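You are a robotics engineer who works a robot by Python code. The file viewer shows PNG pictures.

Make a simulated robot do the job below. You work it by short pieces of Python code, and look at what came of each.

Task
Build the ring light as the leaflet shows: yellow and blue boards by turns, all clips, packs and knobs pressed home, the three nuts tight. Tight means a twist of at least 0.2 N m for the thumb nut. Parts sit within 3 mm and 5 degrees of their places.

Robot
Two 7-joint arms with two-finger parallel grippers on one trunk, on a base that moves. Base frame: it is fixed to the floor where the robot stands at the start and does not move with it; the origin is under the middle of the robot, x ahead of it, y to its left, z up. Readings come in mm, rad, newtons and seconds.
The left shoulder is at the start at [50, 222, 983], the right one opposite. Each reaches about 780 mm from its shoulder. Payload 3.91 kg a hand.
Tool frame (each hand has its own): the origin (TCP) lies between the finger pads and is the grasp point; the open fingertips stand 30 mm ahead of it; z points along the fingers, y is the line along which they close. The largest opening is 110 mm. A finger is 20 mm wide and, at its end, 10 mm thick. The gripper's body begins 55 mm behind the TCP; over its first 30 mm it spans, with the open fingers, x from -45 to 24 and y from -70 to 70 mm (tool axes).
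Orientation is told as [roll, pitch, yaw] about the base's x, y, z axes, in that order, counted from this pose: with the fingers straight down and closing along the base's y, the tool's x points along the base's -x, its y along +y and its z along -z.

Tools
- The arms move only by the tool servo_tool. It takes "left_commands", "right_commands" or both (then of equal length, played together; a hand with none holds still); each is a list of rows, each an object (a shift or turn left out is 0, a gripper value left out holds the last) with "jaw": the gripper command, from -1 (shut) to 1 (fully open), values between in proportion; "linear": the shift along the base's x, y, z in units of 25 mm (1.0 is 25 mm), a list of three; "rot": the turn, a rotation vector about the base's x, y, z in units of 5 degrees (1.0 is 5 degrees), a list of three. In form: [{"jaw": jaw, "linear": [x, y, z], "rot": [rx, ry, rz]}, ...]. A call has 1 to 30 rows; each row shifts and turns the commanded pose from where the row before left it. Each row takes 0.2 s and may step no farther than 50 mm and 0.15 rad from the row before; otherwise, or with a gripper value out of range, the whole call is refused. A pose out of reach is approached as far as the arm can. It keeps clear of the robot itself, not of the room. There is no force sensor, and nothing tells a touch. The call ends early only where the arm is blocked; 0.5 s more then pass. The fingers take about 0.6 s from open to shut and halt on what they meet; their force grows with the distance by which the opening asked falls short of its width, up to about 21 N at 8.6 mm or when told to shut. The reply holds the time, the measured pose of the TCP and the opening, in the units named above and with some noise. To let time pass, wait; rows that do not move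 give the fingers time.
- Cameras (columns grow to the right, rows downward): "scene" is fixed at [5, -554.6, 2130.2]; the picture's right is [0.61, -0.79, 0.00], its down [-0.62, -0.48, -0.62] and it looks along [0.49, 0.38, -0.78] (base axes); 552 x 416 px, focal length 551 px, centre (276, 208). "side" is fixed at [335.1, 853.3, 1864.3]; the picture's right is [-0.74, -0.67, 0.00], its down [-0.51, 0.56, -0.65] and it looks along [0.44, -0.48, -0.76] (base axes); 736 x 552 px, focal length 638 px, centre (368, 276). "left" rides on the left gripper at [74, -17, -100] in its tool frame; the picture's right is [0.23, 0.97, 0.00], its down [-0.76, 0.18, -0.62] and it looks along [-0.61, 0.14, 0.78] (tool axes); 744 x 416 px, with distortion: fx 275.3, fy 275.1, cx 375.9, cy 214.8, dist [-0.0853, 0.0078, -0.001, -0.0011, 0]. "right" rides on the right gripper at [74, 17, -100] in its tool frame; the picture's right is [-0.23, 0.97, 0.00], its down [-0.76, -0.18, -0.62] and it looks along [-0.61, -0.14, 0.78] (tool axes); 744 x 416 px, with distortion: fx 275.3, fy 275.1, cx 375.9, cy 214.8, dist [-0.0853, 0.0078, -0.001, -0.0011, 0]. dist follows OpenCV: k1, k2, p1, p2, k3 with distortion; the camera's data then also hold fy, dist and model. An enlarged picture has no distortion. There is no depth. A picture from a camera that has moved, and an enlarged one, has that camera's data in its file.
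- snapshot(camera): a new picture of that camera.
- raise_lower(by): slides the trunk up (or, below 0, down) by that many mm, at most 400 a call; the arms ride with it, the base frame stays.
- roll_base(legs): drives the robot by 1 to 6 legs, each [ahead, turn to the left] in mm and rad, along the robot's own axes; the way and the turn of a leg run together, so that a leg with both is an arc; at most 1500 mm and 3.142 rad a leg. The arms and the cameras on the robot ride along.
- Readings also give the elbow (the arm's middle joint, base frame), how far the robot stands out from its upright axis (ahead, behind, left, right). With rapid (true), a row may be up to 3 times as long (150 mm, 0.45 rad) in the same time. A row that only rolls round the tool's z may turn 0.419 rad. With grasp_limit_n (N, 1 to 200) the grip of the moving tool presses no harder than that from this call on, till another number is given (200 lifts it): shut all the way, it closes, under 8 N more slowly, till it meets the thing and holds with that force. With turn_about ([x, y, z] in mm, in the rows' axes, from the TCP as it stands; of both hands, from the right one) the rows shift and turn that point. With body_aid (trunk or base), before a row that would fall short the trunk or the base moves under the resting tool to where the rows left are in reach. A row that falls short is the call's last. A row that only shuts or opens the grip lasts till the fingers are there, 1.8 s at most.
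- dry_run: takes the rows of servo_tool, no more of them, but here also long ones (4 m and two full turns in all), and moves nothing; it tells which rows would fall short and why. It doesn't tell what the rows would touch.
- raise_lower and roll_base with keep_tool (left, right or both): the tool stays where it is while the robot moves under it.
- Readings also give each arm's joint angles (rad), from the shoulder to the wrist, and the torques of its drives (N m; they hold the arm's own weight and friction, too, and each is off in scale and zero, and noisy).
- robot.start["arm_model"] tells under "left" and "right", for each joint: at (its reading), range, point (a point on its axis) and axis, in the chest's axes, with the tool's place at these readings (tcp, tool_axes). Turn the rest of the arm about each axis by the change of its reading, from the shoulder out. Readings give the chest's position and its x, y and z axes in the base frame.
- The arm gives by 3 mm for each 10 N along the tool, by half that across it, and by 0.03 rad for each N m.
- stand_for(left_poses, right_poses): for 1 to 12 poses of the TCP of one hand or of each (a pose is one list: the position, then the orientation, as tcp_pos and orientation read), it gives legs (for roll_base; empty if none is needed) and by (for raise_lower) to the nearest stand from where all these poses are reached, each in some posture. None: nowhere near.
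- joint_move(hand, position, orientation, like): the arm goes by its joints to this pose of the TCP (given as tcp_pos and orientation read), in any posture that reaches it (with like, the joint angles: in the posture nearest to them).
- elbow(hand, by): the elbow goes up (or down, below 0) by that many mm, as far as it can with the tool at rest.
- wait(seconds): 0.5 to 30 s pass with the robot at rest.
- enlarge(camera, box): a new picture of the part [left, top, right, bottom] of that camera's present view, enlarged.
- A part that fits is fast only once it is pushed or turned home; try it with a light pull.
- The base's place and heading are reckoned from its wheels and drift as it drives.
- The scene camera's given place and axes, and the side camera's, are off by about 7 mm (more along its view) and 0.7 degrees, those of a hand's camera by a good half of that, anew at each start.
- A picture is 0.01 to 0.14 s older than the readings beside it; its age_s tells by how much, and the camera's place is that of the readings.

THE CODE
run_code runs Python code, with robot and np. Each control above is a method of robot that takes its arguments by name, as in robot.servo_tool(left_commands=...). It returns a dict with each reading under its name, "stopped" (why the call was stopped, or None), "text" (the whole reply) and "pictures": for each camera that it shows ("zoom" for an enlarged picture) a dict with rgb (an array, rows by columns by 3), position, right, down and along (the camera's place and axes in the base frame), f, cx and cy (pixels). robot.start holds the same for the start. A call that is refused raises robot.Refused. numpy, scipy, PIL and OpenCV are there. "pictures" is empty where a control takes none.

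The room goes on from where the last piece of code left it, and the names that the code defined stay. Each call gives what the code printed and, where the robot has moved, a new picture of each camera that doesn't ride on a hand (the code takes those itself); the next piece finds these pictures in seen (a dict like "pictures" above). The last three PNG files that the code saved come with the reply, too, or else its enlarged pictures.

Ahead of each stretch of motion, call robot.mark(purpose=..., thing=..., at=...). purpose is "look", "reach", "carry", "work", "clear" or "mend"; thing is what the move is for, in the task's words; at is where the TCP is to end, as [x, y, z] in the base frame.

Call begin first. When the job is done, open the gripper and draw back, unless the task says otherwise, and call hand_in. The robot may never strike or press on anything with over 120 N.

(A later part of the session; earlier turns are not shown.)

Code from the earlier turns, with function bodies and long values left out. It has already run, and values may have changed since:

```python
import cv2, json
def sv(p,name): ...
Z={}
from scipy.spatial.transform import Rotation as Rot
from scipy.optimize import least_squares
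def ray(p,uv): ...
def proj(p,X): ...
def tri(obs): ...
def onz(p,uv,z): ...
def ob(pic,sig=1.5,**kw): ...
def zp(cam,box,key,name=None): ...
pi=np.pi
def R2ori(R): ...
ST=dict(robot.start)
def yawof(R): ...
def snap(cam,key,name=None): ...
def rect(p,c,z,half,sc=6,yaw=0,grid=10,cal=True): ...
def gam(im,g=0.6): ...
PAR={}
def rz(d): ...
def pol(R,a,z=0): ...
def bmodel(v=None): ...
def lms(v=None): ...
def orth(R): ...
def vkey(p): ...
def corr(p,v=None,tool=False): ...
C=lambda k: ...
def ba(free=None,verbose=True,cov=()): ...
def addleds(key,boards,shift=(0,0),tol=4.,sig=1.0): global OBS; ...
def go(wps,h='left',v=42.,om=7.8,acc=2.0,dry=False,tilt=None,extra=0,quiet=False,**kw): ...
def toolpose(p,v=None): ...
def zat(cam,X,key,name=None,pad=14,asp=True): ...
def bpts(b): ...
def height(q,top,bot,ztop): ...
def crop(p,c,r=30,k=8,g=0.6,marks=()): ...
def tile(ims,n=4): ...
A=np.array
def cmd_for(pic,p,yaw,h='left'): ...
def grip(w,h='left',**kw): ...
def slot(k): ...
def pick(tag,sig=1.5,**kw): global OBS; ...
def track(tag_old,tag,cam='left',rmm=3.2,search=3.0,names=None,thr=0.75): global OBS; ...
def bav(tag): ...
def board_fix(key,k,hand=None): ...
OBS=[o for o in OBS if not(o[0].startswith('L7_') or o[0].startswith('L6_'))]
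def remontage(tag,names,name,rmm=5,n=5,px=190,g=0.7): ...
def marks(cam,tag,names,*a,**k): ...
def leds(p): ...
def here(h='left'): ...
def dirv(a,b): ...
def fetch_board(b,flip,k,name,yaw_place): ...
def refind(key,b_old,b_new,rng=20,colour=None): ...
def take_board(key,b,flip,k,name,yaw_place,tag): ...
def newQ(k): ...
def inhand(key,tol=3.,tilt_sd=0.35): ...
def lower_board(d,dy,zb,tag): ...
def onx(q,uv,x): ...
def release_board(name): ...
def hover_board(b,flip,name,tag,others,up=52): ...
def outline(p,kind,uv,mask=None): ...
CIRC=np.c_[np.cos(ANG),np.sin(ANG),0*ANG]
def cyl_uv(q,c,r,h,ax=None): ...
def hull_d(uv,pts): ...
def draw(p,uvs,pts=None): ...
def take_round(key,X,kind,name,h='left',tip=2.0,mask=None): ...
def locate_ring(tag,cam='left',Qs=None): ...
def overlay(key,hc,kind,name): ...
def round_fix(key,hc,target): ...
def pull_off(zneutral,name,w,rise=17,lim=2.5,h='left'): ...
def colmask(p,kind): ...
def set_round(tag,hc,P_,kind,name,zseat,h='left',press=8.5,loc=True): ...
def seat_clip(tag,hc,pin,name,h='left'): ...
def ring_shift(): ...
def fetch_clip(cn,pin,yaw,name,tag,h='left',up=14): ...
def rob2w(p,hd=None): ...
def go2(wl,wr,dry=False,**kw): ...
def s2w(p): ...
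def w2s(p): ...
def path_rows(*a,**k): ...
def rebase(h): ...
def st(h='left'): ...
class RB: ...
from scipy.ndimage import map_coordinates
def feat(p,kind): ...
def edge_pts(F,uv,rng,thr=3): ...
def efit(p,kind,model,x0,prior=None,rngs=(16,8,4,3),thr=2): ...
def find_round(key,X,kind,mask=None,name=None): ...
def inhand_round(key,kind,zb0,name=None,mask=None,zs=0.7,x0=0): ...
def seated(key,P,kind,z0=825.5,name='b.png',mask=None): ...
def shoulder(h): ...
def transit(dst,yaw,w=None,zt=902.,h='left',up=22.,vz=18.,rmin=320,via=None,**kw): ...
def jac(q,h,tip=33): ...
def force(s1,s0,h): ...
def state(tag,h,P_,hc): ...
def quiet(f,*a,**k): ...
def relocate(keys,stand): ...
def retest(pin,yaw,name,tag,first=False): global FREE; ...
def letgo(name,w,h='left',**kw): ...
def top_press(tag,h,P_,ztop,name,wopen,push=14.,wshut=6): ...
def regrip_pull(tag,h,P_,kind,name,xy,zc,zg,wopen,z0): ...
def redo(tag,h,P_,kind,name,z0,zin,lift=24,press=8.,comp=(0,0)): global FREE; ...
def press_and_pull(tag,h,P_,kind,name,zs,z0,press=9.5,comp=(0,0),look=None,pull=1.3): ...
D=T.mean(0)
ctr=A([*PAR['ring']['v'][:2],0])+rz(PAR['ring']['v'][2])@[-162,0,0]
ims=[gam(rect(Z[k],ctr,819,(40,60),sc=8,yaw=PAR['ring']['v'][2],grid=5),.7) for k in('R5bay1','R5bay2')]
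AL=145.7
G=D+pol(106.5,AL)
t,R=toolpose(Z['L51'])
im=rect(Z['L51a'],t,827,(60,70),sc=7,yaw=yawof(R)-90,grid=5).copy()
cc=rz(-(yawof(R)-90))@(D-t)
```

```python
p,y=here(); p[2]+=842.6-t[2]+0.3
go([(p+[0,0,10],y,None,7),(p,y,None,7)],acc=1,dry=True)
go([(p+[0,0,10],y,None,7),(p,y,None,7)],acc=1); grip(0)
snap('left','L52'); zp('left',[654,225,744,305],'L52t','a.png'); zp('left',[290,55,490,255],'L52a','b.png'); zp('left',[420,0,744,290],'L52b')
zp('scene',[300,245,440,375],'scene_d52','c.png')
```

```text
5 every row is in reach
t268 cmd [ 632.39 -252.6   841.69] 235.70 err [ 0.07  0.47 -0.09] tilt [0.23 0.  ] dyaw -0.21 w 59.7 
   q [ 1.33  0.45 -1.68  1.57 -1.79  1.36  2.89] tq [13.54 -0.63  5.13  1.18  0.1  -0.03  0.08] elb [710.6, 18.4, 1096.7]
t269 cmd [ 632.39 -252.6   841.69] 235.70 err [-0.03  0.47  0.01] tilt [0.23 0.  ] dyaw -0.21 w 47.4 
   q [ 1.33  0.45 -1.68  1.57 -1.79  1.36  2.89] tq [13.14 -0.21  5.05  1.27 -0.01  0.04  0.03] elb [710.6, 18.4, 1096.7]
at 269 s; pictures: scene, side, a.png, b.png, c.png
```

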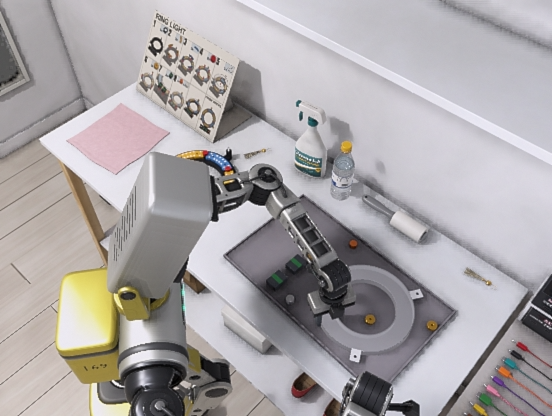

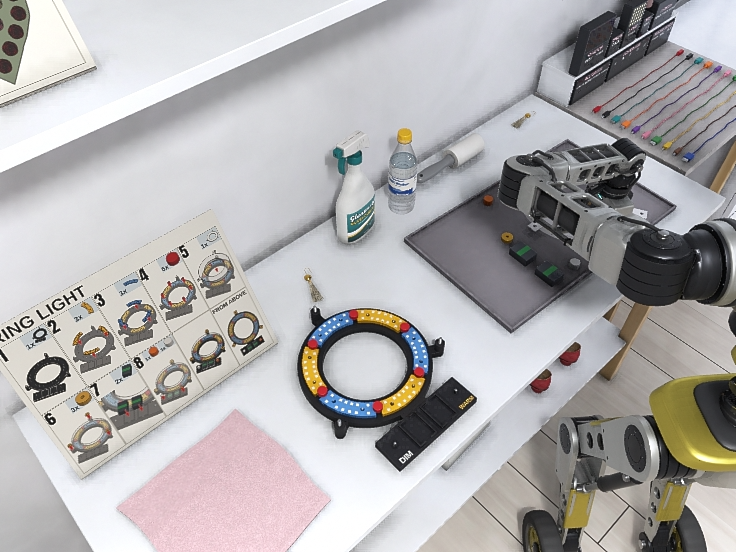

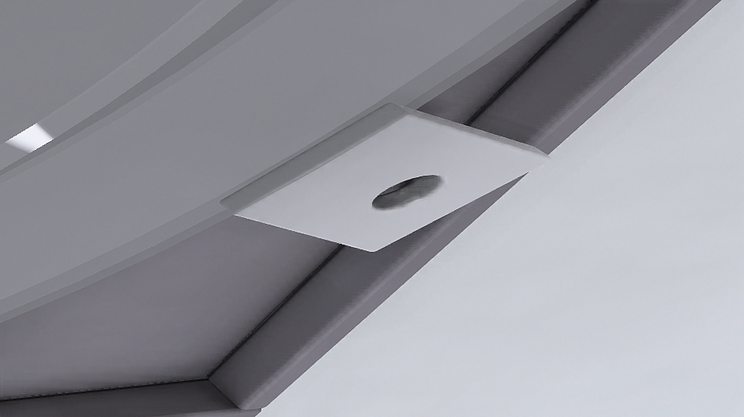

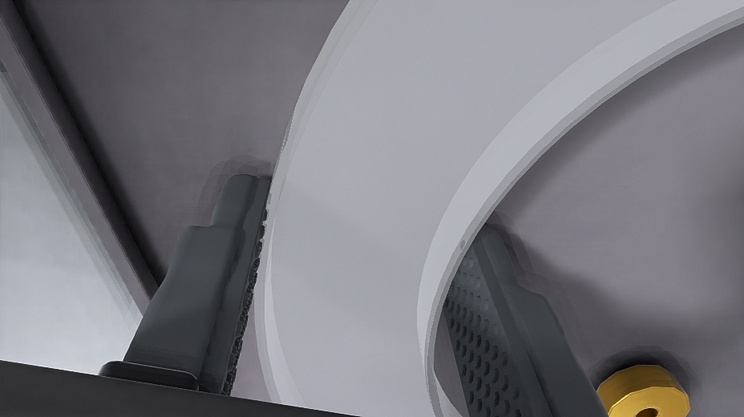

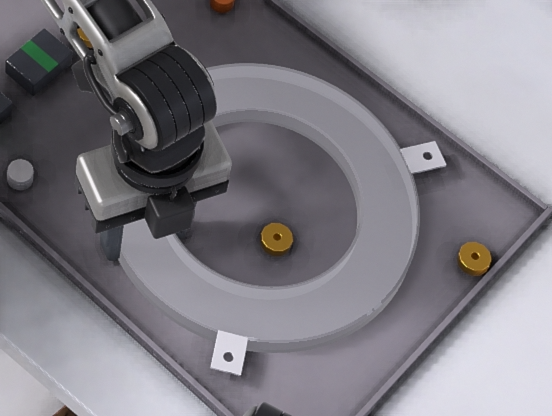

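```python
r_=PAR['ring']['v']; AG=r_[2]+AL+39.27; GR=A([r_[0],r_[1],0])+pol(106.2,AG); print(AG,GR)
robot.mark(purpose='carry',thing='diffuser',at=[GR[0],GR[1],854.])
p,y=here(); go([(p+[0,0,50],y,None,9)],acc=1.5)
snap('left','L53'); zp('left',[654,225,744,305],'L53t','a.png'); zp('left',[290,55,490,255],'L53a','b.png'); zp('left',[420,0,744,290],'L53b','c.png')
q=corr(Z['L52t'],None,True); print(onz(q,(407,192),15.7))
```

```text
178.90142337737757 [686.9  358.63   0.  ]
t271 cmd [ 632.39 -252.6   891.69] 235.70 err [ 0.37  1.78 -0.39] tilt [0. 0.] dyaw -0.21 w 47.4 
   q [ 1.41  0.48 -1.63  1.63 -1.72  1.45  2.91] tq [14.65  0.29  5.76  1.21 -0.03  0.11  0.06] elb [713.9, 21.4, 1120.0]
[-12.36 251.2   15.7 ]
at 271 s; pictures: scene, side, a.png, b.png, c.png
```

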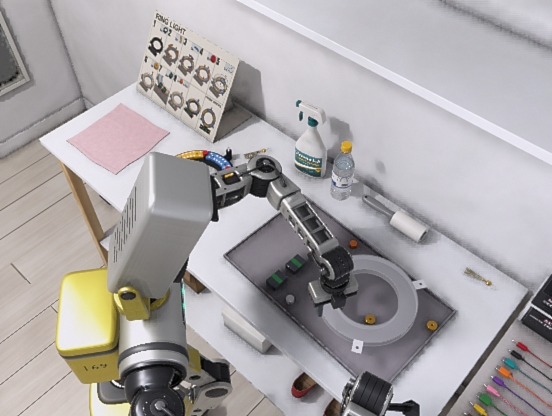

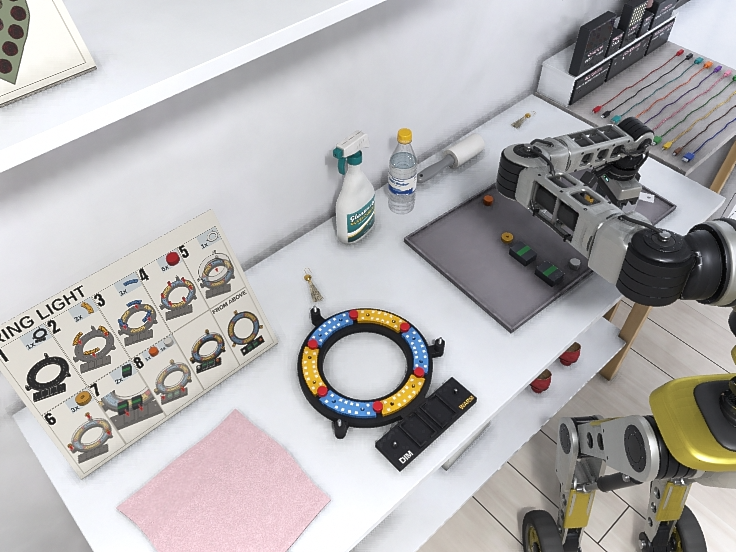

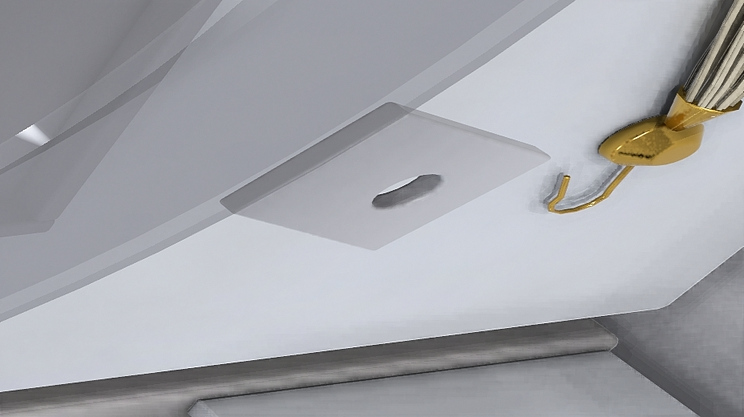

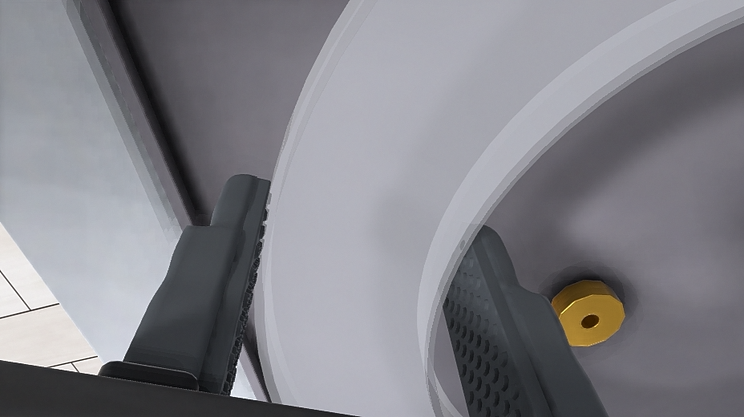

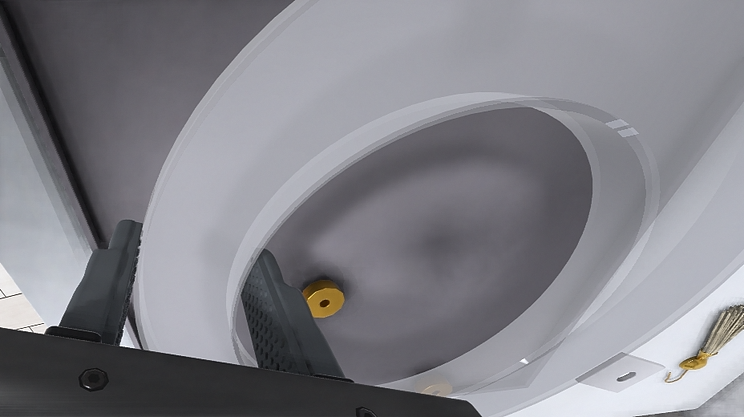

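```python
print('spray',[onz(C('L3'),uv,802) for uv in[(132,75),(128,100),(110,20)]],'water',[onz(C('L14'),uv,802) for uv in[(582,205),(600,180),(630,167)]])
p,y=here(); YG=AG+90
WP=[([650,-200,905],y,None,25),([690,0,905],y,None,32),([705,190,905],y+3,None,32),([GR[0]+4,GR[1]-35,905],YG-4,None,25),([GR[0],GR[1],899],YG,None,14)]
rows,Q=path_rows(p,y,WP,acc=2); ext=[]
for s in Q:
    cen=s[:3]+pol(106.2,s[3]+90); pts=np.vstack([cen+130*CIRC]+[cen+pol(162,s[3]+90+5+120*k+e) for k in range(3) for e in(-5,5)])
    ext.append([np.linalg.norm(pts[:,:2]-c_,axis=1).min().round() for c_ in([1031,-34],[1050,110])]+[np.linalg.norm(s[:2]-shoulder('left')[:2]).round()])
print(np.min(ext,0)); go(WP,dry=True)
```

```text
spray [array([1028.24,  119.62,  802.  ]), array([1038.83,  147.45,  802.  ]), array([1040.14,   71.79,  802.  ])] water [array([1000.22,  -42.88,  802.  ]), array([1002.42,  -21.21,  802.  ]), array([1019.67,   -9.43,  802.  ])]
[ 95.  98. 260.]
25 every row is in reach
at 271 s; pictures: scene, side
```

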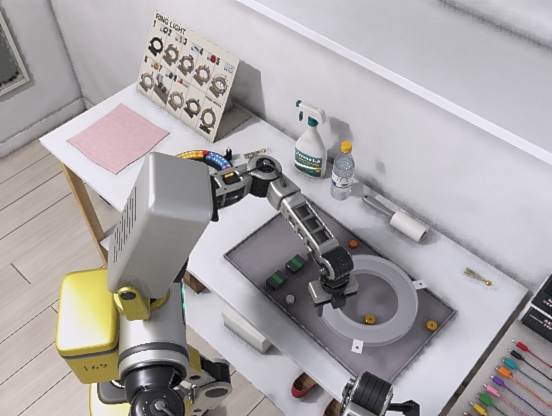

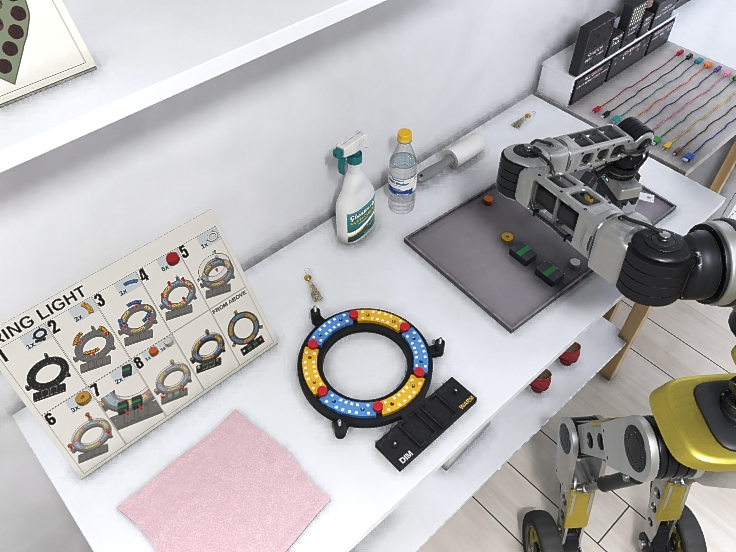

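```python
go(WP[:-1]+[([GR[0],GR[1],901],YG,None,12),([GR[0],GR[1],892],YG,None,5),([GR[0],GR[1],877],YG,None,7)],acc=1.6)
FREE=dict(ST)
snap('left','L54','b.png'); zp('left',[654,225,744,305],'L54t','a.png'); zp('side',[285,295,455,450],'side54','c.png')
```

```text
t277 cmd [686.9  358.63 877.  ] 268.90 err [-0.09  1.05 -0.5 ] tilt [ 0.17 -0.11] dyaw -0.07 w 46.5 
   q [ 1.38  2.42 -1.89  1.98 -1.62  1.1   1.87] tq [-4.72  1.46  5.06  0.43 -0.16 -0.1  -0.04] elb [437.3, 418.4, 1198.0]
at 277 s; pictures: scene, side, b.png, a.png, c.png
```

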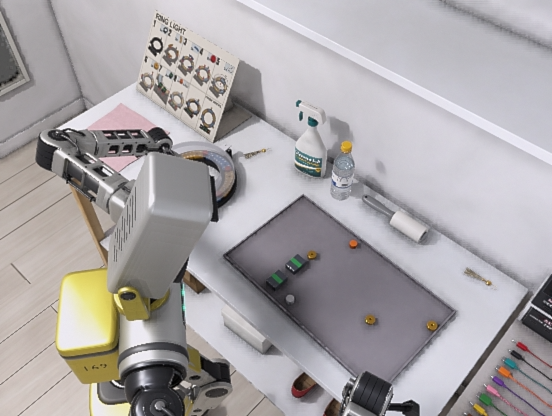

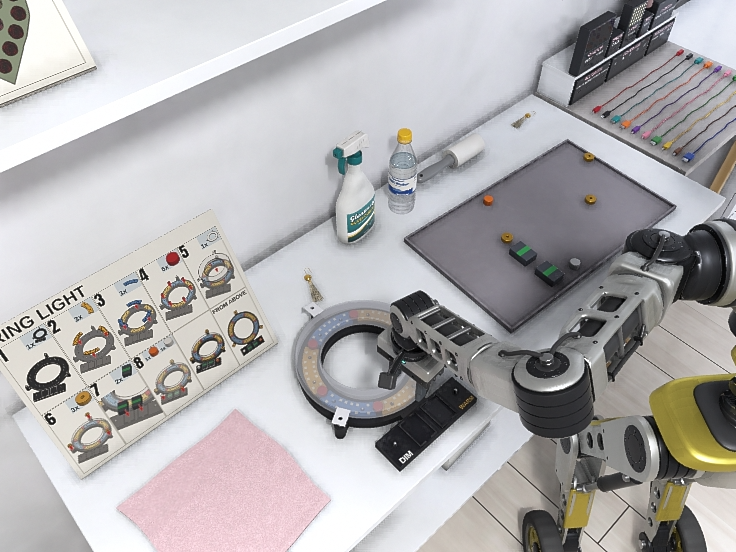

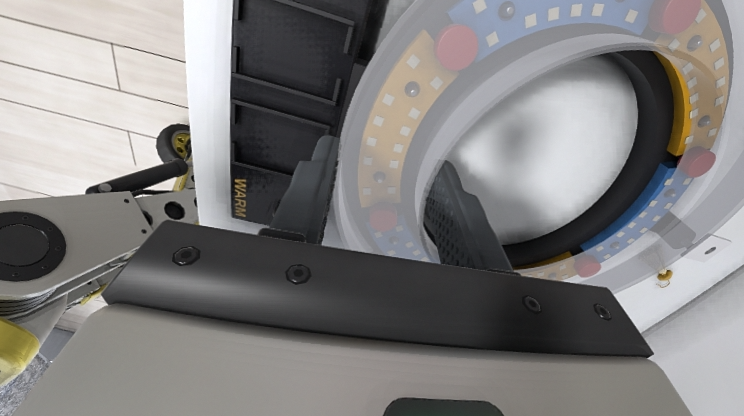

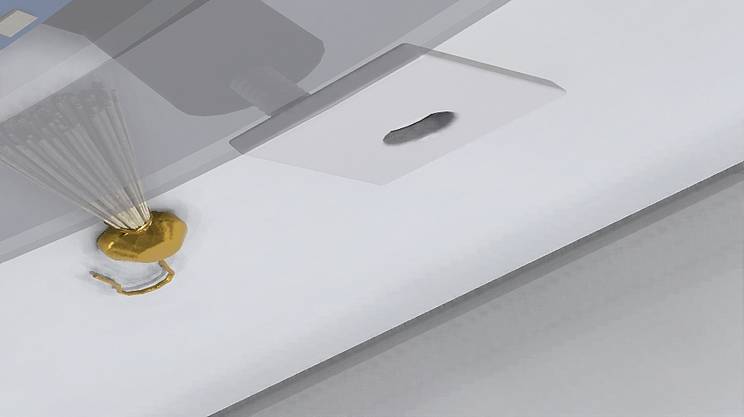

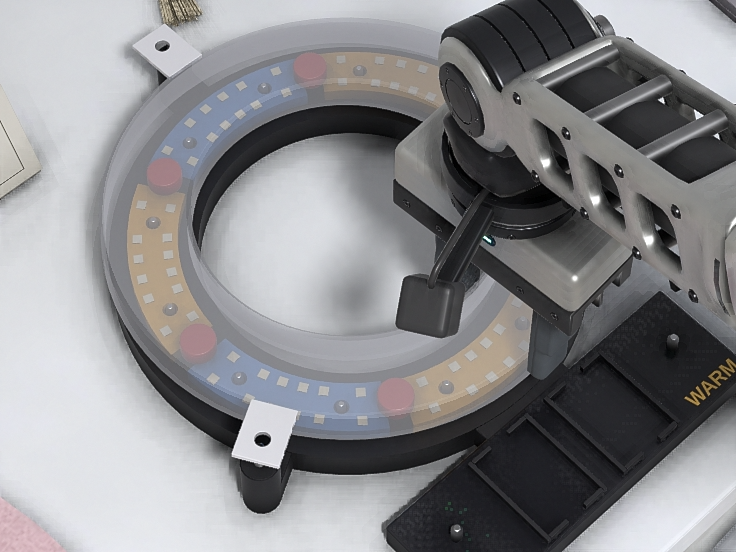

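```python
def leds(p,th=None):
    th=th or p.get('th',0.33)
    im=cv2.GaussianBlur(p['rgb'],(0,0),0.8 if th>.3 else 1.3).astype(float); mx=im.max(2);mn=im.min(2); sat=(mx-mn)/(mx+1)
    m=((sat<th)&(mx>70)).astype(np.uint8); m=cv2.morphologyEx(m,cv2.MORPH_OPEN,np.ones((3,3)))
    n,lab,st_,cen=cv2.connectedComponentsWithStats(m); out=[]
    for i in range(1,n):
        x,y,w,h,a=st_[i]
        if a<20 or a>9000 or x==0 or y==0 or x+w>=m.shape[1] or y+h>=m.shape[0]: continue
        mi=(lab==i).astype(np.uint8); ring=(cv2.dilate(mi,np.ones((11,11)))>0)&~(cv2.dilate(mi,np.ones((7,7)))>0)
        if (sat[ring]>th*1.1).mean()<0.9: continue
        med=np.median(mn[mi>0]); k=(mi>0)&(mn>(0.68 if th>.3 else .9)*med); yy,xx=np.nonzero(k)
        out.append([xx.mean()+.5,yy.mean()+.5,a])
    return np.array(out).reshape(-1,3)
_zp=zp
DIFF=True
def zp(cam,box,key,name=None):
    z=_zp(cam,box,key,name)
    if DIFF: z['th']=0.16
    return z
locate_ring('L54')
zp('side',[285,295,405,385],'side54a'); zp('side',[290,355,410,445],'side54b')
L=lms(); ims=[]
for k,n in(('side54a','S0'),('side54b','S1')):
    uv=proj(C(k),L[n]+[0,0,8])[0]; print(k,uv); ims.append(crop(Z[k],np.round(uv),60,4,1))
    addleds(k,[f'Q{i}' for i in range(6)],tol=3,sig=1.0)
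sv(tile(ims,2),'a.png'); zp('left',[290,0,530,255],'L54a','b.png'); zp('left',[500,0,744,290],'L54b','c.png')
```

```text
L54q0 8 found 6 matched; mean offset [-1.9   0.74]
L54q1 18 found 11 matched; mean offset [-1.82 -0.18]
L54q2 8 found 7 matched; mean offset [-0.8  -0.84]
L54q3 5 found 5 matched; mean offset [ 0.09 -0.49]
L54q4 0 found 0 matched; mean offset None
view corr [-0.07  1.14  1.17] [-0.05 -0.05 -0.25]
side54a [183.44  51.33]
side54a 18 found 14 matched; mean offset [-0.84  0.74]
side54b [296.57 385.3 ]
side54b 23 found 18 matched; mean offset [-1.05  0.09]
at 277 s; pictures: a.png, b.png, c.png
```

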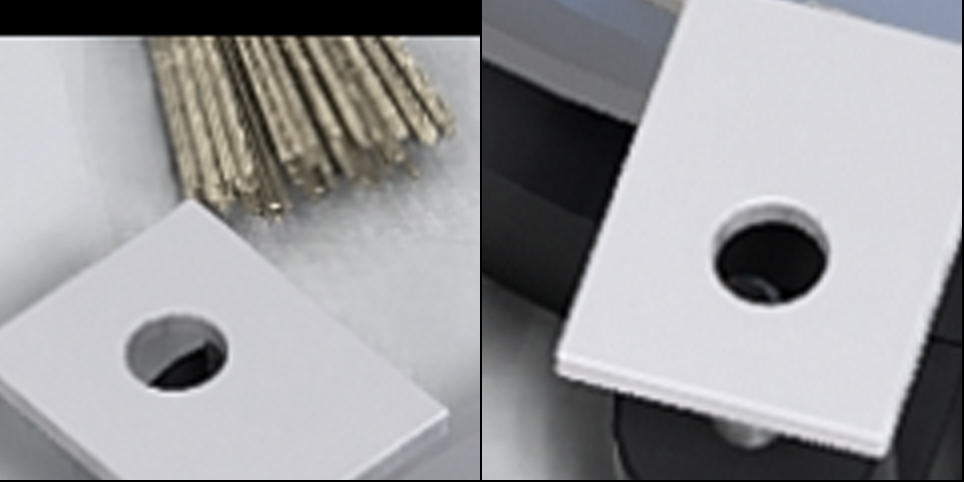

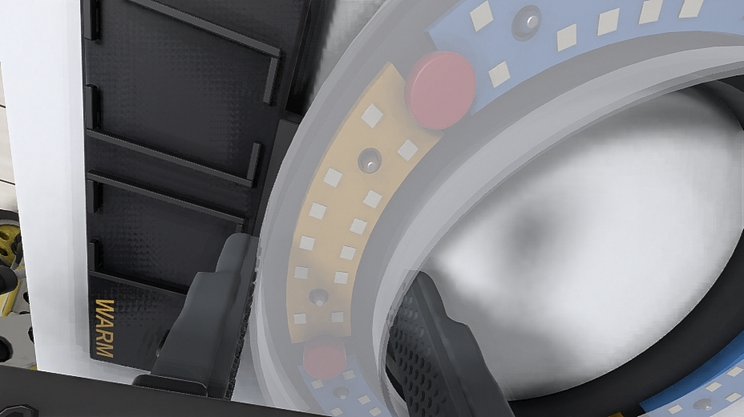

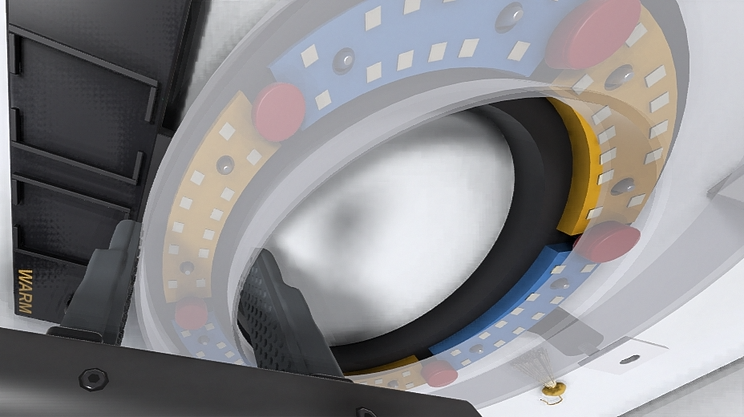

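```python
def loosen(tag,s=(1.5,1.5,0.9,.0025,.0025,.006)): PAR[vkey(Z[tag])]['s']=A(s); bav(tag)
def side_local(key):
    """this fixed-camera picture, shifted so that the ring's LEDs in it fit"""
    q=C(key); L=lms(); e=A([o[2]-proj(q,L[o[1]])[0] for o in OBS if o[0]==key]); m=np.median(e,0); q=dict(q); q['cx']+=m[0]; q['cy']+=m[1]; print(key,'shift px',m,'sd',e.std(0)); return q
def fit_diff(tag,obs,x0=None):
    t,R=toolpose(Z[tag]); L=lms(); r_=PAR['ring']['v']
    def holes(x): Rd=Rot.from_euler('xyz',x[3:],degrees=True).as_matrix(); return A([Rd@pol(148.1,120*k)+x[:3] for k in range(3)]),Rd
    def f(x):
        Hh,Rd=holes(x); r=[]
        for q,k,uv,s in obs: r+=list((proj(q,Hh[k])[0]-uv)/s)
        g=Rd.T@(t+R@[0,0,15.7]-x[:3]); n=R.T@Rd[:,2]
        return np.r_[r,(np.linalg.norm(g[:2])-106.2)/.3,g[2]/.8,(n[0]-0)/.008,(n[1]-.003)/.006]
    s=least_squares(f,[r_[0],r_[1],t[2]-15.7,0,0,r_[2]]); Hh,Rd=holes(s.x); print('pose',s.x,'res',s.fun.round(1))
    S=A([L[f'S{k}'] for k in range(3)]); print('stud - hole\n',S-Hh,'tool',t,np.degrees(R2ori(R)))
    return s.x,Hh,S,t
loosen('L54')
ob54=[(side_local('side54a'),0,A([167.25,79.25]),1.),(side_local('side54b'),1,A([309.25,388.25]),1.),(C('L54t'),0,A([419,128.]),2.5)]
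x,Hh,S,t=fit_diff('L54',ob54); print(PAR['ring']['v'])
```

```text
view corr [-0.07  1.29  1.15] [-0.09 -0.05 -0.28]
side54a shift px [0.75 3.43] sd [1.17 0.87]
side54b shift px [2.2 2.8] sd [1.08 1.7 ]
pose [792.92 359.05 858.83   1.54   1.74  -4.07] res [ 1.  -0.9  0.5  1.9  0.4  0.3  1.6 -0.2 -4.   4.3]
stud - hole
 [[ -0.19  -7.61  -2.74]
 [  4.68  -0.19 -12.94]
 [ -4.02   0.42  -6.06]] tool [686.31 360.75 877.43] [ -0.02  -0.23 -91.51]
[793.08 356.59  -6.07]
at 277 s; pictures: none, as the robot has not moved
```

```python
def fit_diff(tag,obs,tp=(.1,.1),edges=()):
    t,R=toolpose(Z[tag]); L=lms(); r_=PAR['ring']['v']
    def holes(x): Rd=Rot.from_euler('xyz',x[3:],degrees=True).as_matrix(); return A([Rd@pol(148.1,120*k)+x[:3] for k in range(3)]),Rd
    def f(x):
        Hh,Rd=holes(x); r=[]
        for q,k,uv,s in obs: r+=list((proj(q,Hh[k])[0]-uv)/s)
        for q,Rr,dz,uv,s in edges:
            for u in uv:
                o,d=ray(q,u); o=Rd.T@(o-x[:3]); d=Rd.T@d; X=o+d*(dz-o[2])/d[2]; r.append((np.linalg.norm(X[:2])-Rr)/s)
        g=Rd.T@(t+R@[0,0,15.7]-x[:3]); n=R.T@Rd[:,2]
        return np.r_[r,(np.linalg.norm(g[:2])-106.2)/.3,g[2]/.8,(n[0]-0)/tp[0],(n[1]-.003)/tp[1]]
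    s=least_squares(f,[r_[0],r_[1],t[2]-15.7,0,0,r_[2]]); Hh,Rd=holes(s.x); print('pose',s.x,'+-',np.sqrt(np.diag(np.linalg.inv(s.jac.T@s.jac))),'\nres',s.fun.round(1))
    S=A([L[f'S{k}'] for k in range(3)]); print('stud - hole\n',S-Hh,'tool',t,np.degrees(R2ori(R)))
    return s.x,Hh,S,t
def draw_diff(p,q,x):
    im=p['rgb'].copy(); Rd=Rot.from_euler('xyz',x[3:],degrees=True).as_matrix(); a=np.linspace(0,2*pi,361); cc=np.c_[np.cos(a),np.sin(a),0*a]
    for Rr,dz,col in((130,0,(255,0,0)),(82.3,0,(255,0,0)),(130,-20.2,(0,160,0)),(82.3,-20.2,(0,160,0))):
        X=(Rr*cc+[0,0,dz])@Rd.T+x[:3]; ok=(X-q['position'])@q['along']>20; uv=proj(q,X[ok])
        for u in uv[::3]: cv2.circle(im,(int(u[0]),int(u[1])),1,col,-1)
    for k in range(3):
        X=(4*cc+pol(148.1,120*k))@Rd.T+x[:3]
        if ((X-q['position'])@q['along']>20).all():
            for u in proj(q,X)[::20]: cv2.circle(im,(int(u[0]),int(u[1])),1,(255,0,0),-1)
    return im
zp('scene',[175,135,265,205],'scene54'); addleds('scene54',[f'Q{i}' for i in range(6)],tol=3,sig=1.0)
x,Hh,S,t=fit_diff('L54',ob54)
sv(draw_diff(Z['scene54'],C('scene54'),x),'a.png'); sv(draw_diff(Z['L54b'],C('L54b'),x),'b.png'); sv(draw_diff(Z['side54b'],side_local('side54b'),x),'c.png')
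```

```text
scene54 3 found 2 matched; mean offset [-0.44  1.56]
pose [792.62 359.4  858.78   2.37   1.74  -4.09] +- [0.26 0.26 0.47 0.43 0.18 0.08] 
res [ 1.   0.2  0.   0.   0.5 -0.4  0.5 -0.  -0.5  0.3]
stud - hole
 [[  0.12  -7.91  -2.71]
 [  4.88  -0.5  -14.76]
 [ -3.62  -0.03  -4.14]] tool [686.31 360.75 877.43] [ -0.02  -0.23 -91.51]
side54b shift px [2.2 2.8] sd [1.08 1.7 ]
at 277 s; pictures: a.png, b.png, c.png
```

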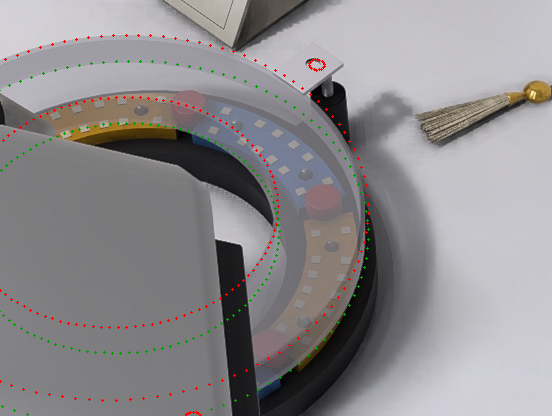

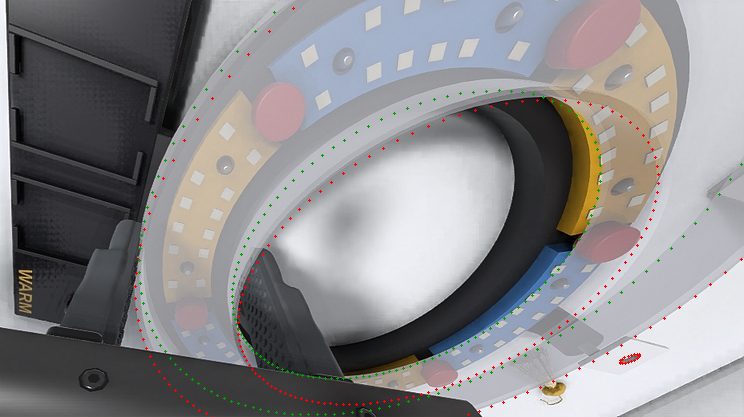

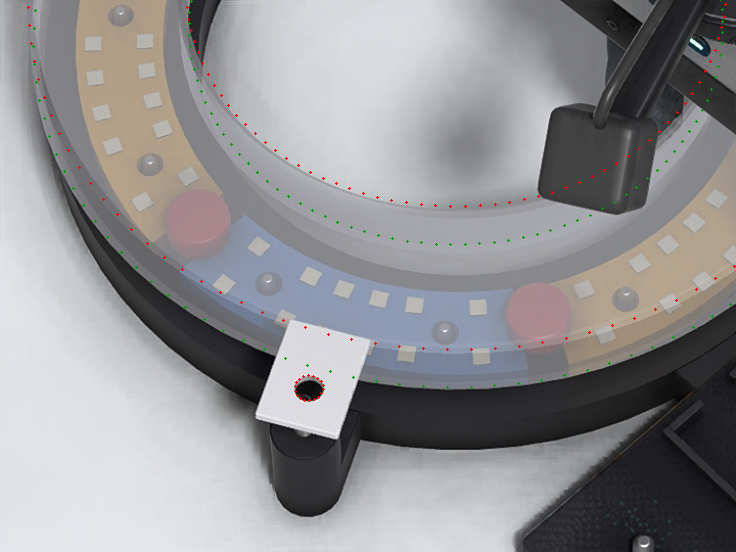

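```python
def draw_tool(p,cen,dz=0):
    q=corr(p,None,True); im=p['rgb'].copy(); a=np.linspace(0,2*pi,241); cc=np.c_[np.cos(a),np.sin(a),0*a]
    for Rr,d,col in((130,dz,(255,0,0)),(82.3,dz,(255,0,0)),(130,20.2,(0,160,0)),(82.3,20.2,(0,160,0))):
        X=Rr*cc+cen+[0,0,d]; ok=(X-q['position'])@q['along']>20
        for u in proj(q,X[ok]): cv2.circle(im,(int(u[0]),int(u[1])),1,col,-1)
    return im
zp('left',[420,0,744,290],'L54c')
big=lambda im:cv2.resize(im,None,fx=1.5,fy=1.5,interpolation=cv2.INTER_CUBIC)
sv(big(draw_tool(Z['L53b'],A([0,106.2,16.2]))),'a.png'); sv(big(Z['L54c']['rgb']),'b.png')
```

```text
at 277 s; pictures: a.png, b.png
```

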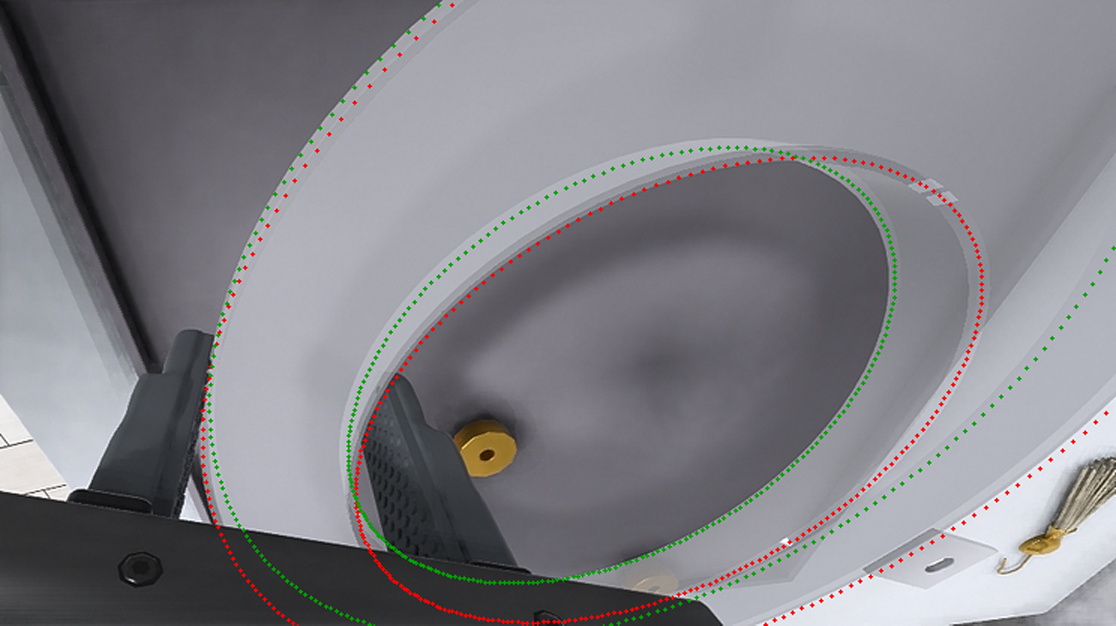

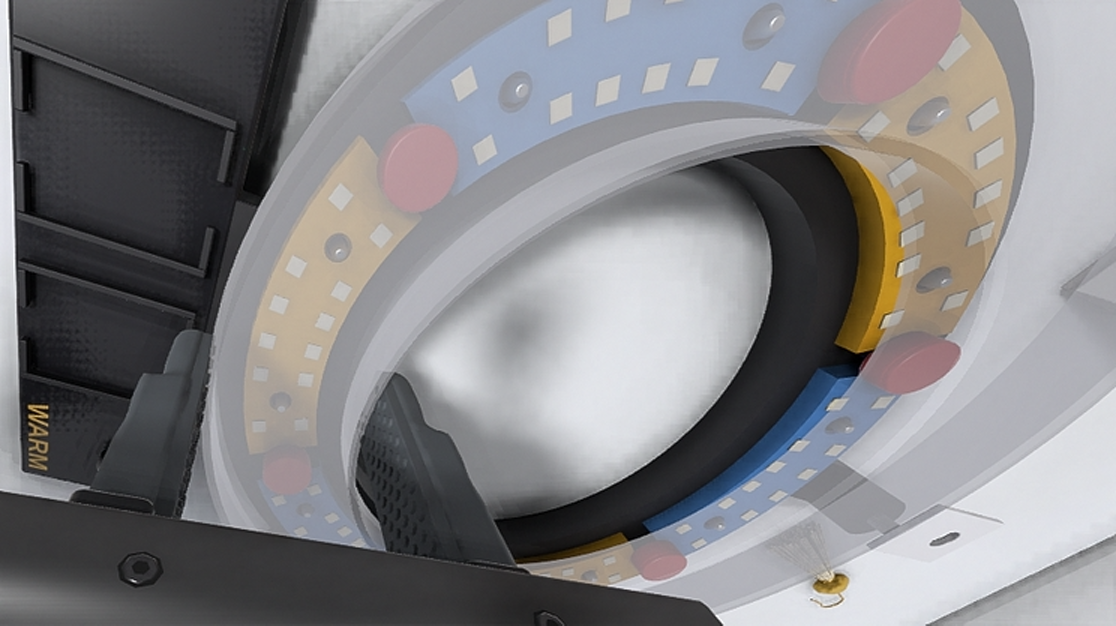

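```python
def snap_edge(p,pts,rng=3):
    """move rough points onto the nearest strong edge across the curve"""
    pts=A(pts,float); F=cv2.GaussianBlur(p['rgb'].astype(np.float32),(0,0),0.9); T=np.gradient(pts,axis=0); T/=np.linalg.norm(T,axis=1)[:,None]; N=np.c_[T[:,1],-T[:,0]]; out=[]; d=np.arange(-rng-1,rng+1.01,.25)
    for P0,n,t in zip(pts,N,T):
        S=P0+d[:,None,None]*n+np.arange(-2,3)[None,:,None]*t
        I=A([map_coordinates(F[...,c],[S[...,1]-.5,S[...,0]-.5],order=1).mean(1) for c in range(3)]); g=np.linalg.norm(I[:,8:]-I[:,:-8],axis=0); out.append(P0+n*d[4:-4][g.argmax()])
    return A(out)
q=corr(Z['L53b'],None,True)
for pts,z in(([(430,335),(480,285),(540,242),(600,207),(700,172),(770,160)],16.2),([(840,180),(880,225),(888,270),(875,345),(830,420),(760,487),(680,540)],36.4)):
    print([np.linalg.norm(onz(q,u,z)[:2]-[0,106.2]).round(1) for u in snap_edge(Z['L53b'],A(pts)/1.5)])
e1=snap_edge(Z['L54c'],A([(420,338),(480,277),(560,218),(640,178),(720,154),(790,145)])/1.5)
e2=snap_edge(Z['L54c'],A([(845,158),(875,182),(897,228),(897,280),(882,335),(850,392),(800,445),(740,490),(660,530),(560,562)])/1.5)
ED=[(C('L54c'),81.9,0,e1,.4),(C('L54c'),81.5,-20.2,e2,.6)]
x,Hh,S,t=fit_diff('L54',ob54,edges=ED)
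im=draw_diff(Z['L54c'],C('L54c'),x)
for u in np.vstack([e1,e2]): cv2.circle(im,(int(u[0]),int(u[1])),3,(0,255,255),1)
sv(big(im),'b.png'); sv(big(draw_diff(Z['scene54'],C('scene54'),x)),'a.png')
```

```text
[np.float64(83.2), np.float64(82.9), np.float64(82.7), np.float64(82.5), np.float64(82.2), np.float64(81.9)]
[np.float64(81.4), np.float64(81.2), np.float64(81.0), np.float64(80.7), np.float64(80.4), np.float64(80.6), np.float64(80.9)]
pose [791.59 360.43 858.31   3.04   1.22  -4.32] +- [0.2  0.15 0.28 0.15 0.12 0.07] 
res [ 2.2  1.  -1.6  3.5  2.   0.2  2.3  1.7  2.4  3.   0.2  0.4  0.7 -1.2  0.8  0.5  0.5  0.2 -0.3 -0.2  0.9  1.3 -2.9  2.  -0.6  0.2]
stud - hole
 [[  1.15  -8.33  -3.56]
 [  5.41  -1.72 -15.1 ]
 [ -2.11  -1.46  -1.51]] tool [686.31 360.75 877.43] [ -0.02  -0.23 -91.51]
at 277 s; pictures: b.png, a.png
```

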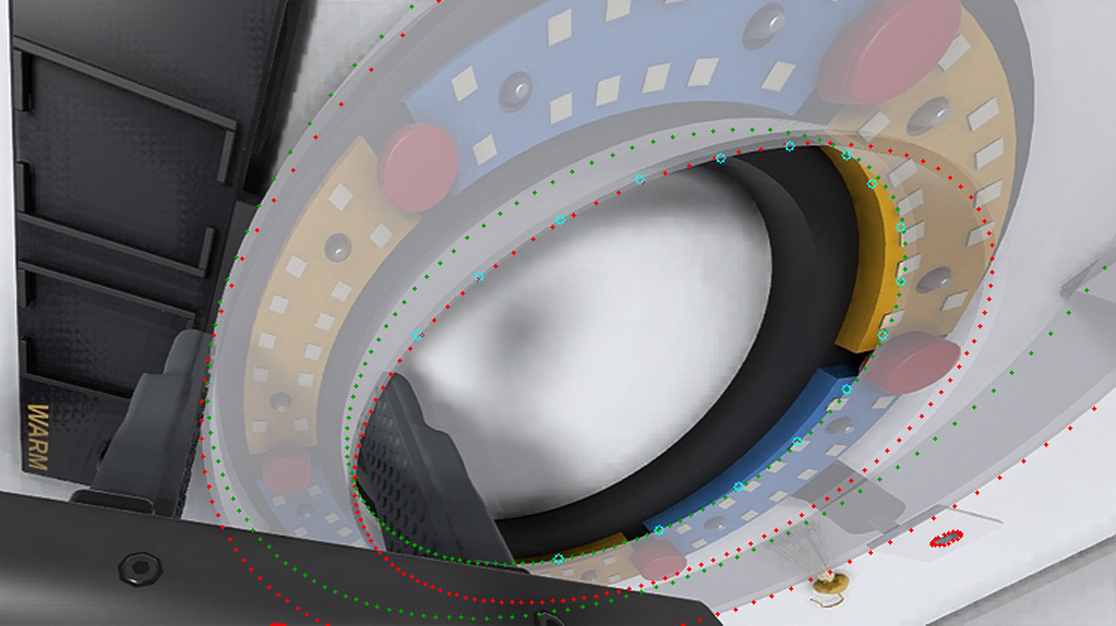

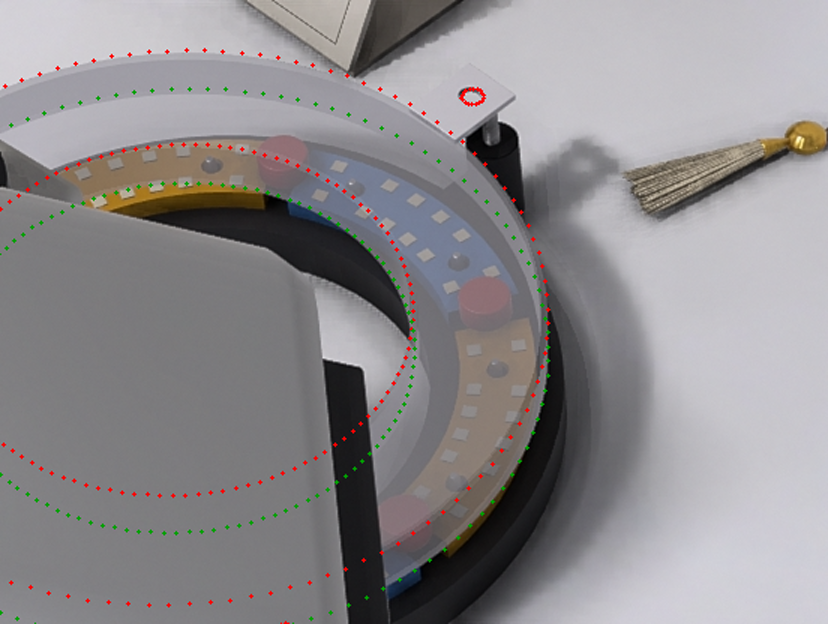

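```python
TILT=np.zeros(3)
def move_diff(x,t,ztop,first_up=0.,speed=3):
    global TILT
    r_=PAR['ring']['v']; Rd=Rot.from_euler('xyz',x[3:],degrees=True).as_matrix(); dR=rz(r_[2])@Rd.T
    tn=A([r_[0],r_[1],ztop])+dR@(t-x[:3]); rvec=Rot.from_matrix(dR).as_rotvec(); p,y=here(); print('shift',tn-t,'turn',np.degrees(rvec))
    tl=A([rvec[0],rvec[1],0]); TILT=TILT+tl
    go(([(p+[0,0,first_up],y,None,2)] if first_up else [])+[(p+tn-t,y+np.degrees(rvec[2]),None,speed)],om=0.6,acc=1,tilt=tl,extra=1)
xm=A([792.1,359.9,858.5,2.7,1.5,-4.2]); move_diff(xm,t,858.5,first_up=2.5)
def look_diff(tag):
    quiet(locate_ring,tag); quiet(loosen,tag); zp('left',[654,225,744,305],tag+'t'); zp('left',[420,0,744,290],tag+'c')
    zp('side',[285,285,405,375],'side'+tag+'a'); zp('side',[290,355,410,445],'side'+tag+'b'); zp('scene',[185,135,265,195],'scene'+tag); L=lms(); ims=[]; cen={}
    for k,n,r in(('side'+tag+'a','S0',60),('side'+tag+'b','S1',60),('scene'+tag,'S0',40),(tag+'t','S0',160)):
        if k[0]=='s': quiet(addleds,k,[f'Q{i}' for i in range(6)],tol=3,sig=1.0)
        uv=np.round(proj(C(k),L[n]+[0,0,4])[0]); cen[k]=(uv,240/r); ims.append(crop(Z[k],uv,r,240/r,1))
    sv(tile(ims,2),'a.png'); sv(big(Z[tag+'c']['rgb']),'b.png')
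    return lambda k,i,u,v: cen[k][0]+(A([u-(i%2)*482,v-(i//2)*482])-240)/cen[k][1]
px=look_diff('L55')
```

```text
shift [ 0.69  0.95 -2.46] turn [-2.82 -1.25 -1.83]
t278 cmd [687.59 359.58 874.54] 267.07 err [-0.28  1.29 -0.54] tilt [ 1.49 -2.41] dyaw 0.16 w 46.4 
   q [ 1.4   2.44 -1.91  1.97 -1.58  1.08  1.79] tq [-4.66  1.56  5.86  0.64 -0.09 -0.2   0.04] elb [431.3, 421.6, 1194.9]
at 278 s; pictures: scene, side, a.png, b.png
```

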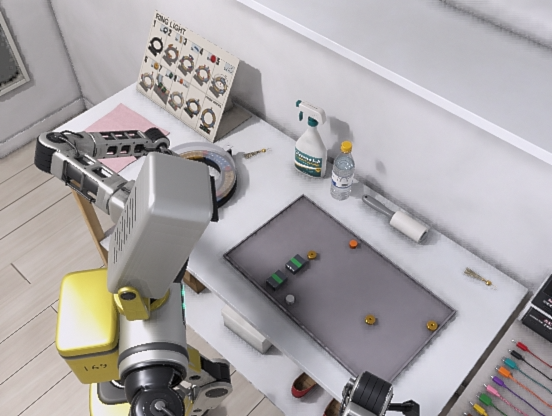

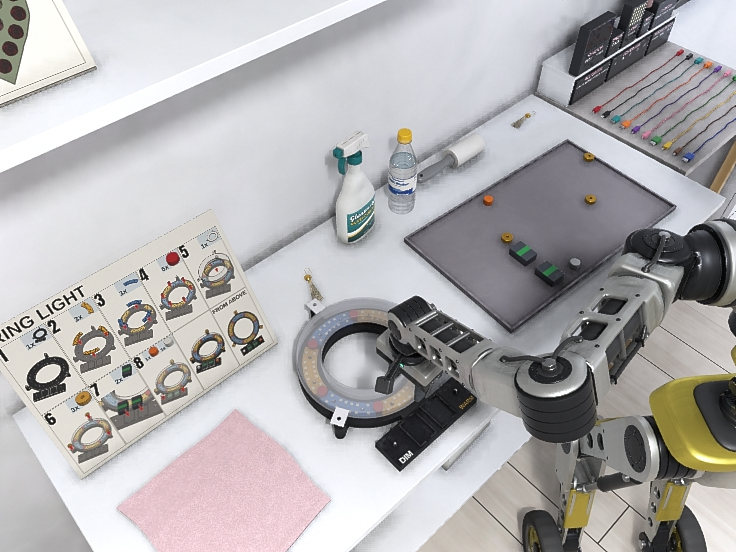

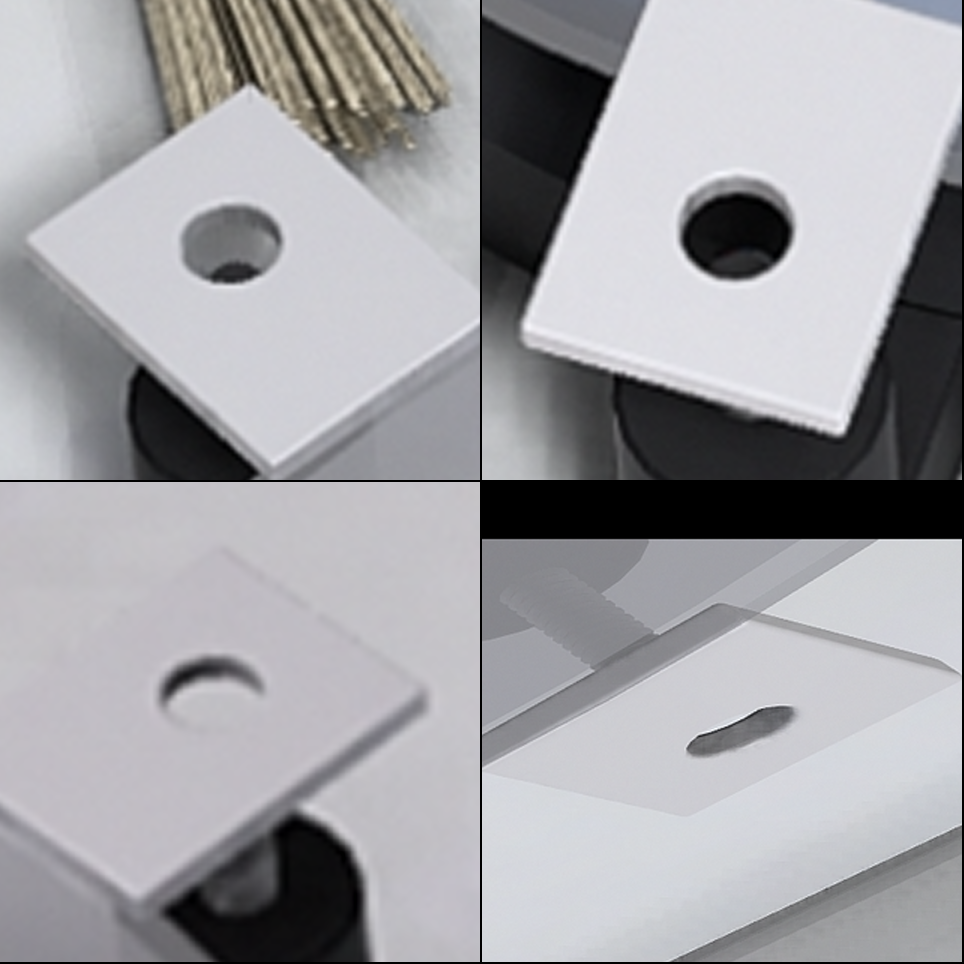

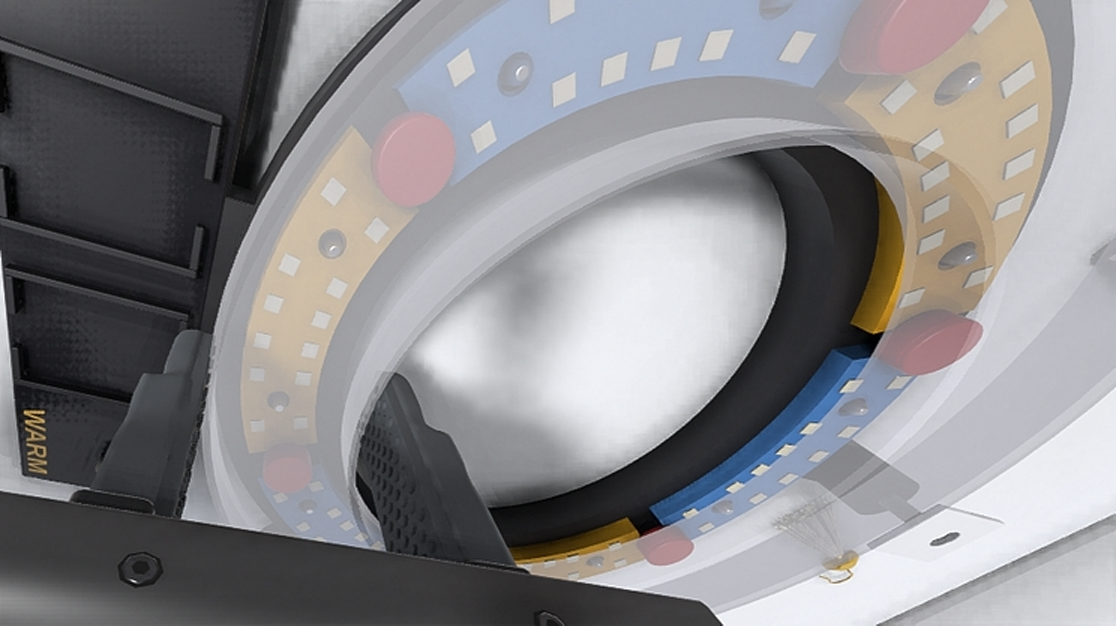

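View /tmp

```text
4.0K	/tmp
```

```python
import inspect
obs=[(side_local('sideL55a'),0,px('sideL55a',0,232,244),1.),(side_local('sideL55b'),1,px('sideL55b',1,737,226),1.),(side_local('sceneL55'),0,px('sceneL55',2,213,696),1.5),(C('L55t'),0,px('L55t',3,742,732),2.5)]
ED55=[(C('L55c'),ED[0][1],ED[0][2],ED[0][3],ED[0][4]),(C('L55c'),ED[1][1],ED[1][2],ED[1][3],ED[1][4])]
x55,Hh,S_,t55=fit_diff('L55',obs,edges=ED55)
ims=[]
for k,n,r in(('sideL55a','S0',60),('sideL55b','S1',60),('sceneL55','S0',40),('L55t','S0',160)):
    q=side_local(k) if k[0]=='s' else C(k)
    L=lms(); uv=np.round(proj(C(k),L[n]+[0,0,4])[0]); p2=dict(Z[k]); p2['rgb']=draw_diff(Z[k],q,x55)
    for dz in (0,-5,-10):
        u=proj(q,L[n]+[0,0,dz])[0]; cv2.circle(p2['rgb'],(int(round(u[0])),int(round(u[1]))),1,(0,0,255),-1)
    ims.append(crop(p2,uv,r,240/r,1))
sv(tile(ims,2),'a.png'); sv(big(draw_diff(Z['L55c'],C('L55c'),x55)),'b.png')
```

```text
sideL55a shift px [-0.07  3.32] sd [1.17 0.93]
sideL55b shift px [2.08 3.29] sd [1.08 1.63]
sceneL55 shift px [-3.02 -0.22] sd [0.13 0.18]
pose [792.74 357.04 857.14   0.78  -0.17  -6.  ] +- [0.2  0.15 0.27 0.15 0.12 0.07] 
res [ 1.2  0.5 -1.5  3.5 -0.3  0.9  1.4  0.2  2.2  1.6  2.3  2.8  0.1  0.2  0.7 -1.2  0.8  0.5  0.5  0.2 -0.4 -0.3  0.7  1.2 -2.8  2.1 -0.6  0.1]
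stud - hole
 [[ 0.37 -0.63 -6.01]
 [ 0.5  -0.32 -7.08]
 [ 0.16 -0.38 -3.59]] tool [687.11 360.99 874.1 ] [  1.23  -2.51 -93.14]
sideL55a shift px [-0.07  3.32] sd [1.17 0.93]
sideL55b shift px [2.08 3.29] sd [1.08 1.63]
sceneL55 shift px [-3.02 -0.22] sd [0.13 0.18]
at 278 s; pictures: a.png, b.png
```

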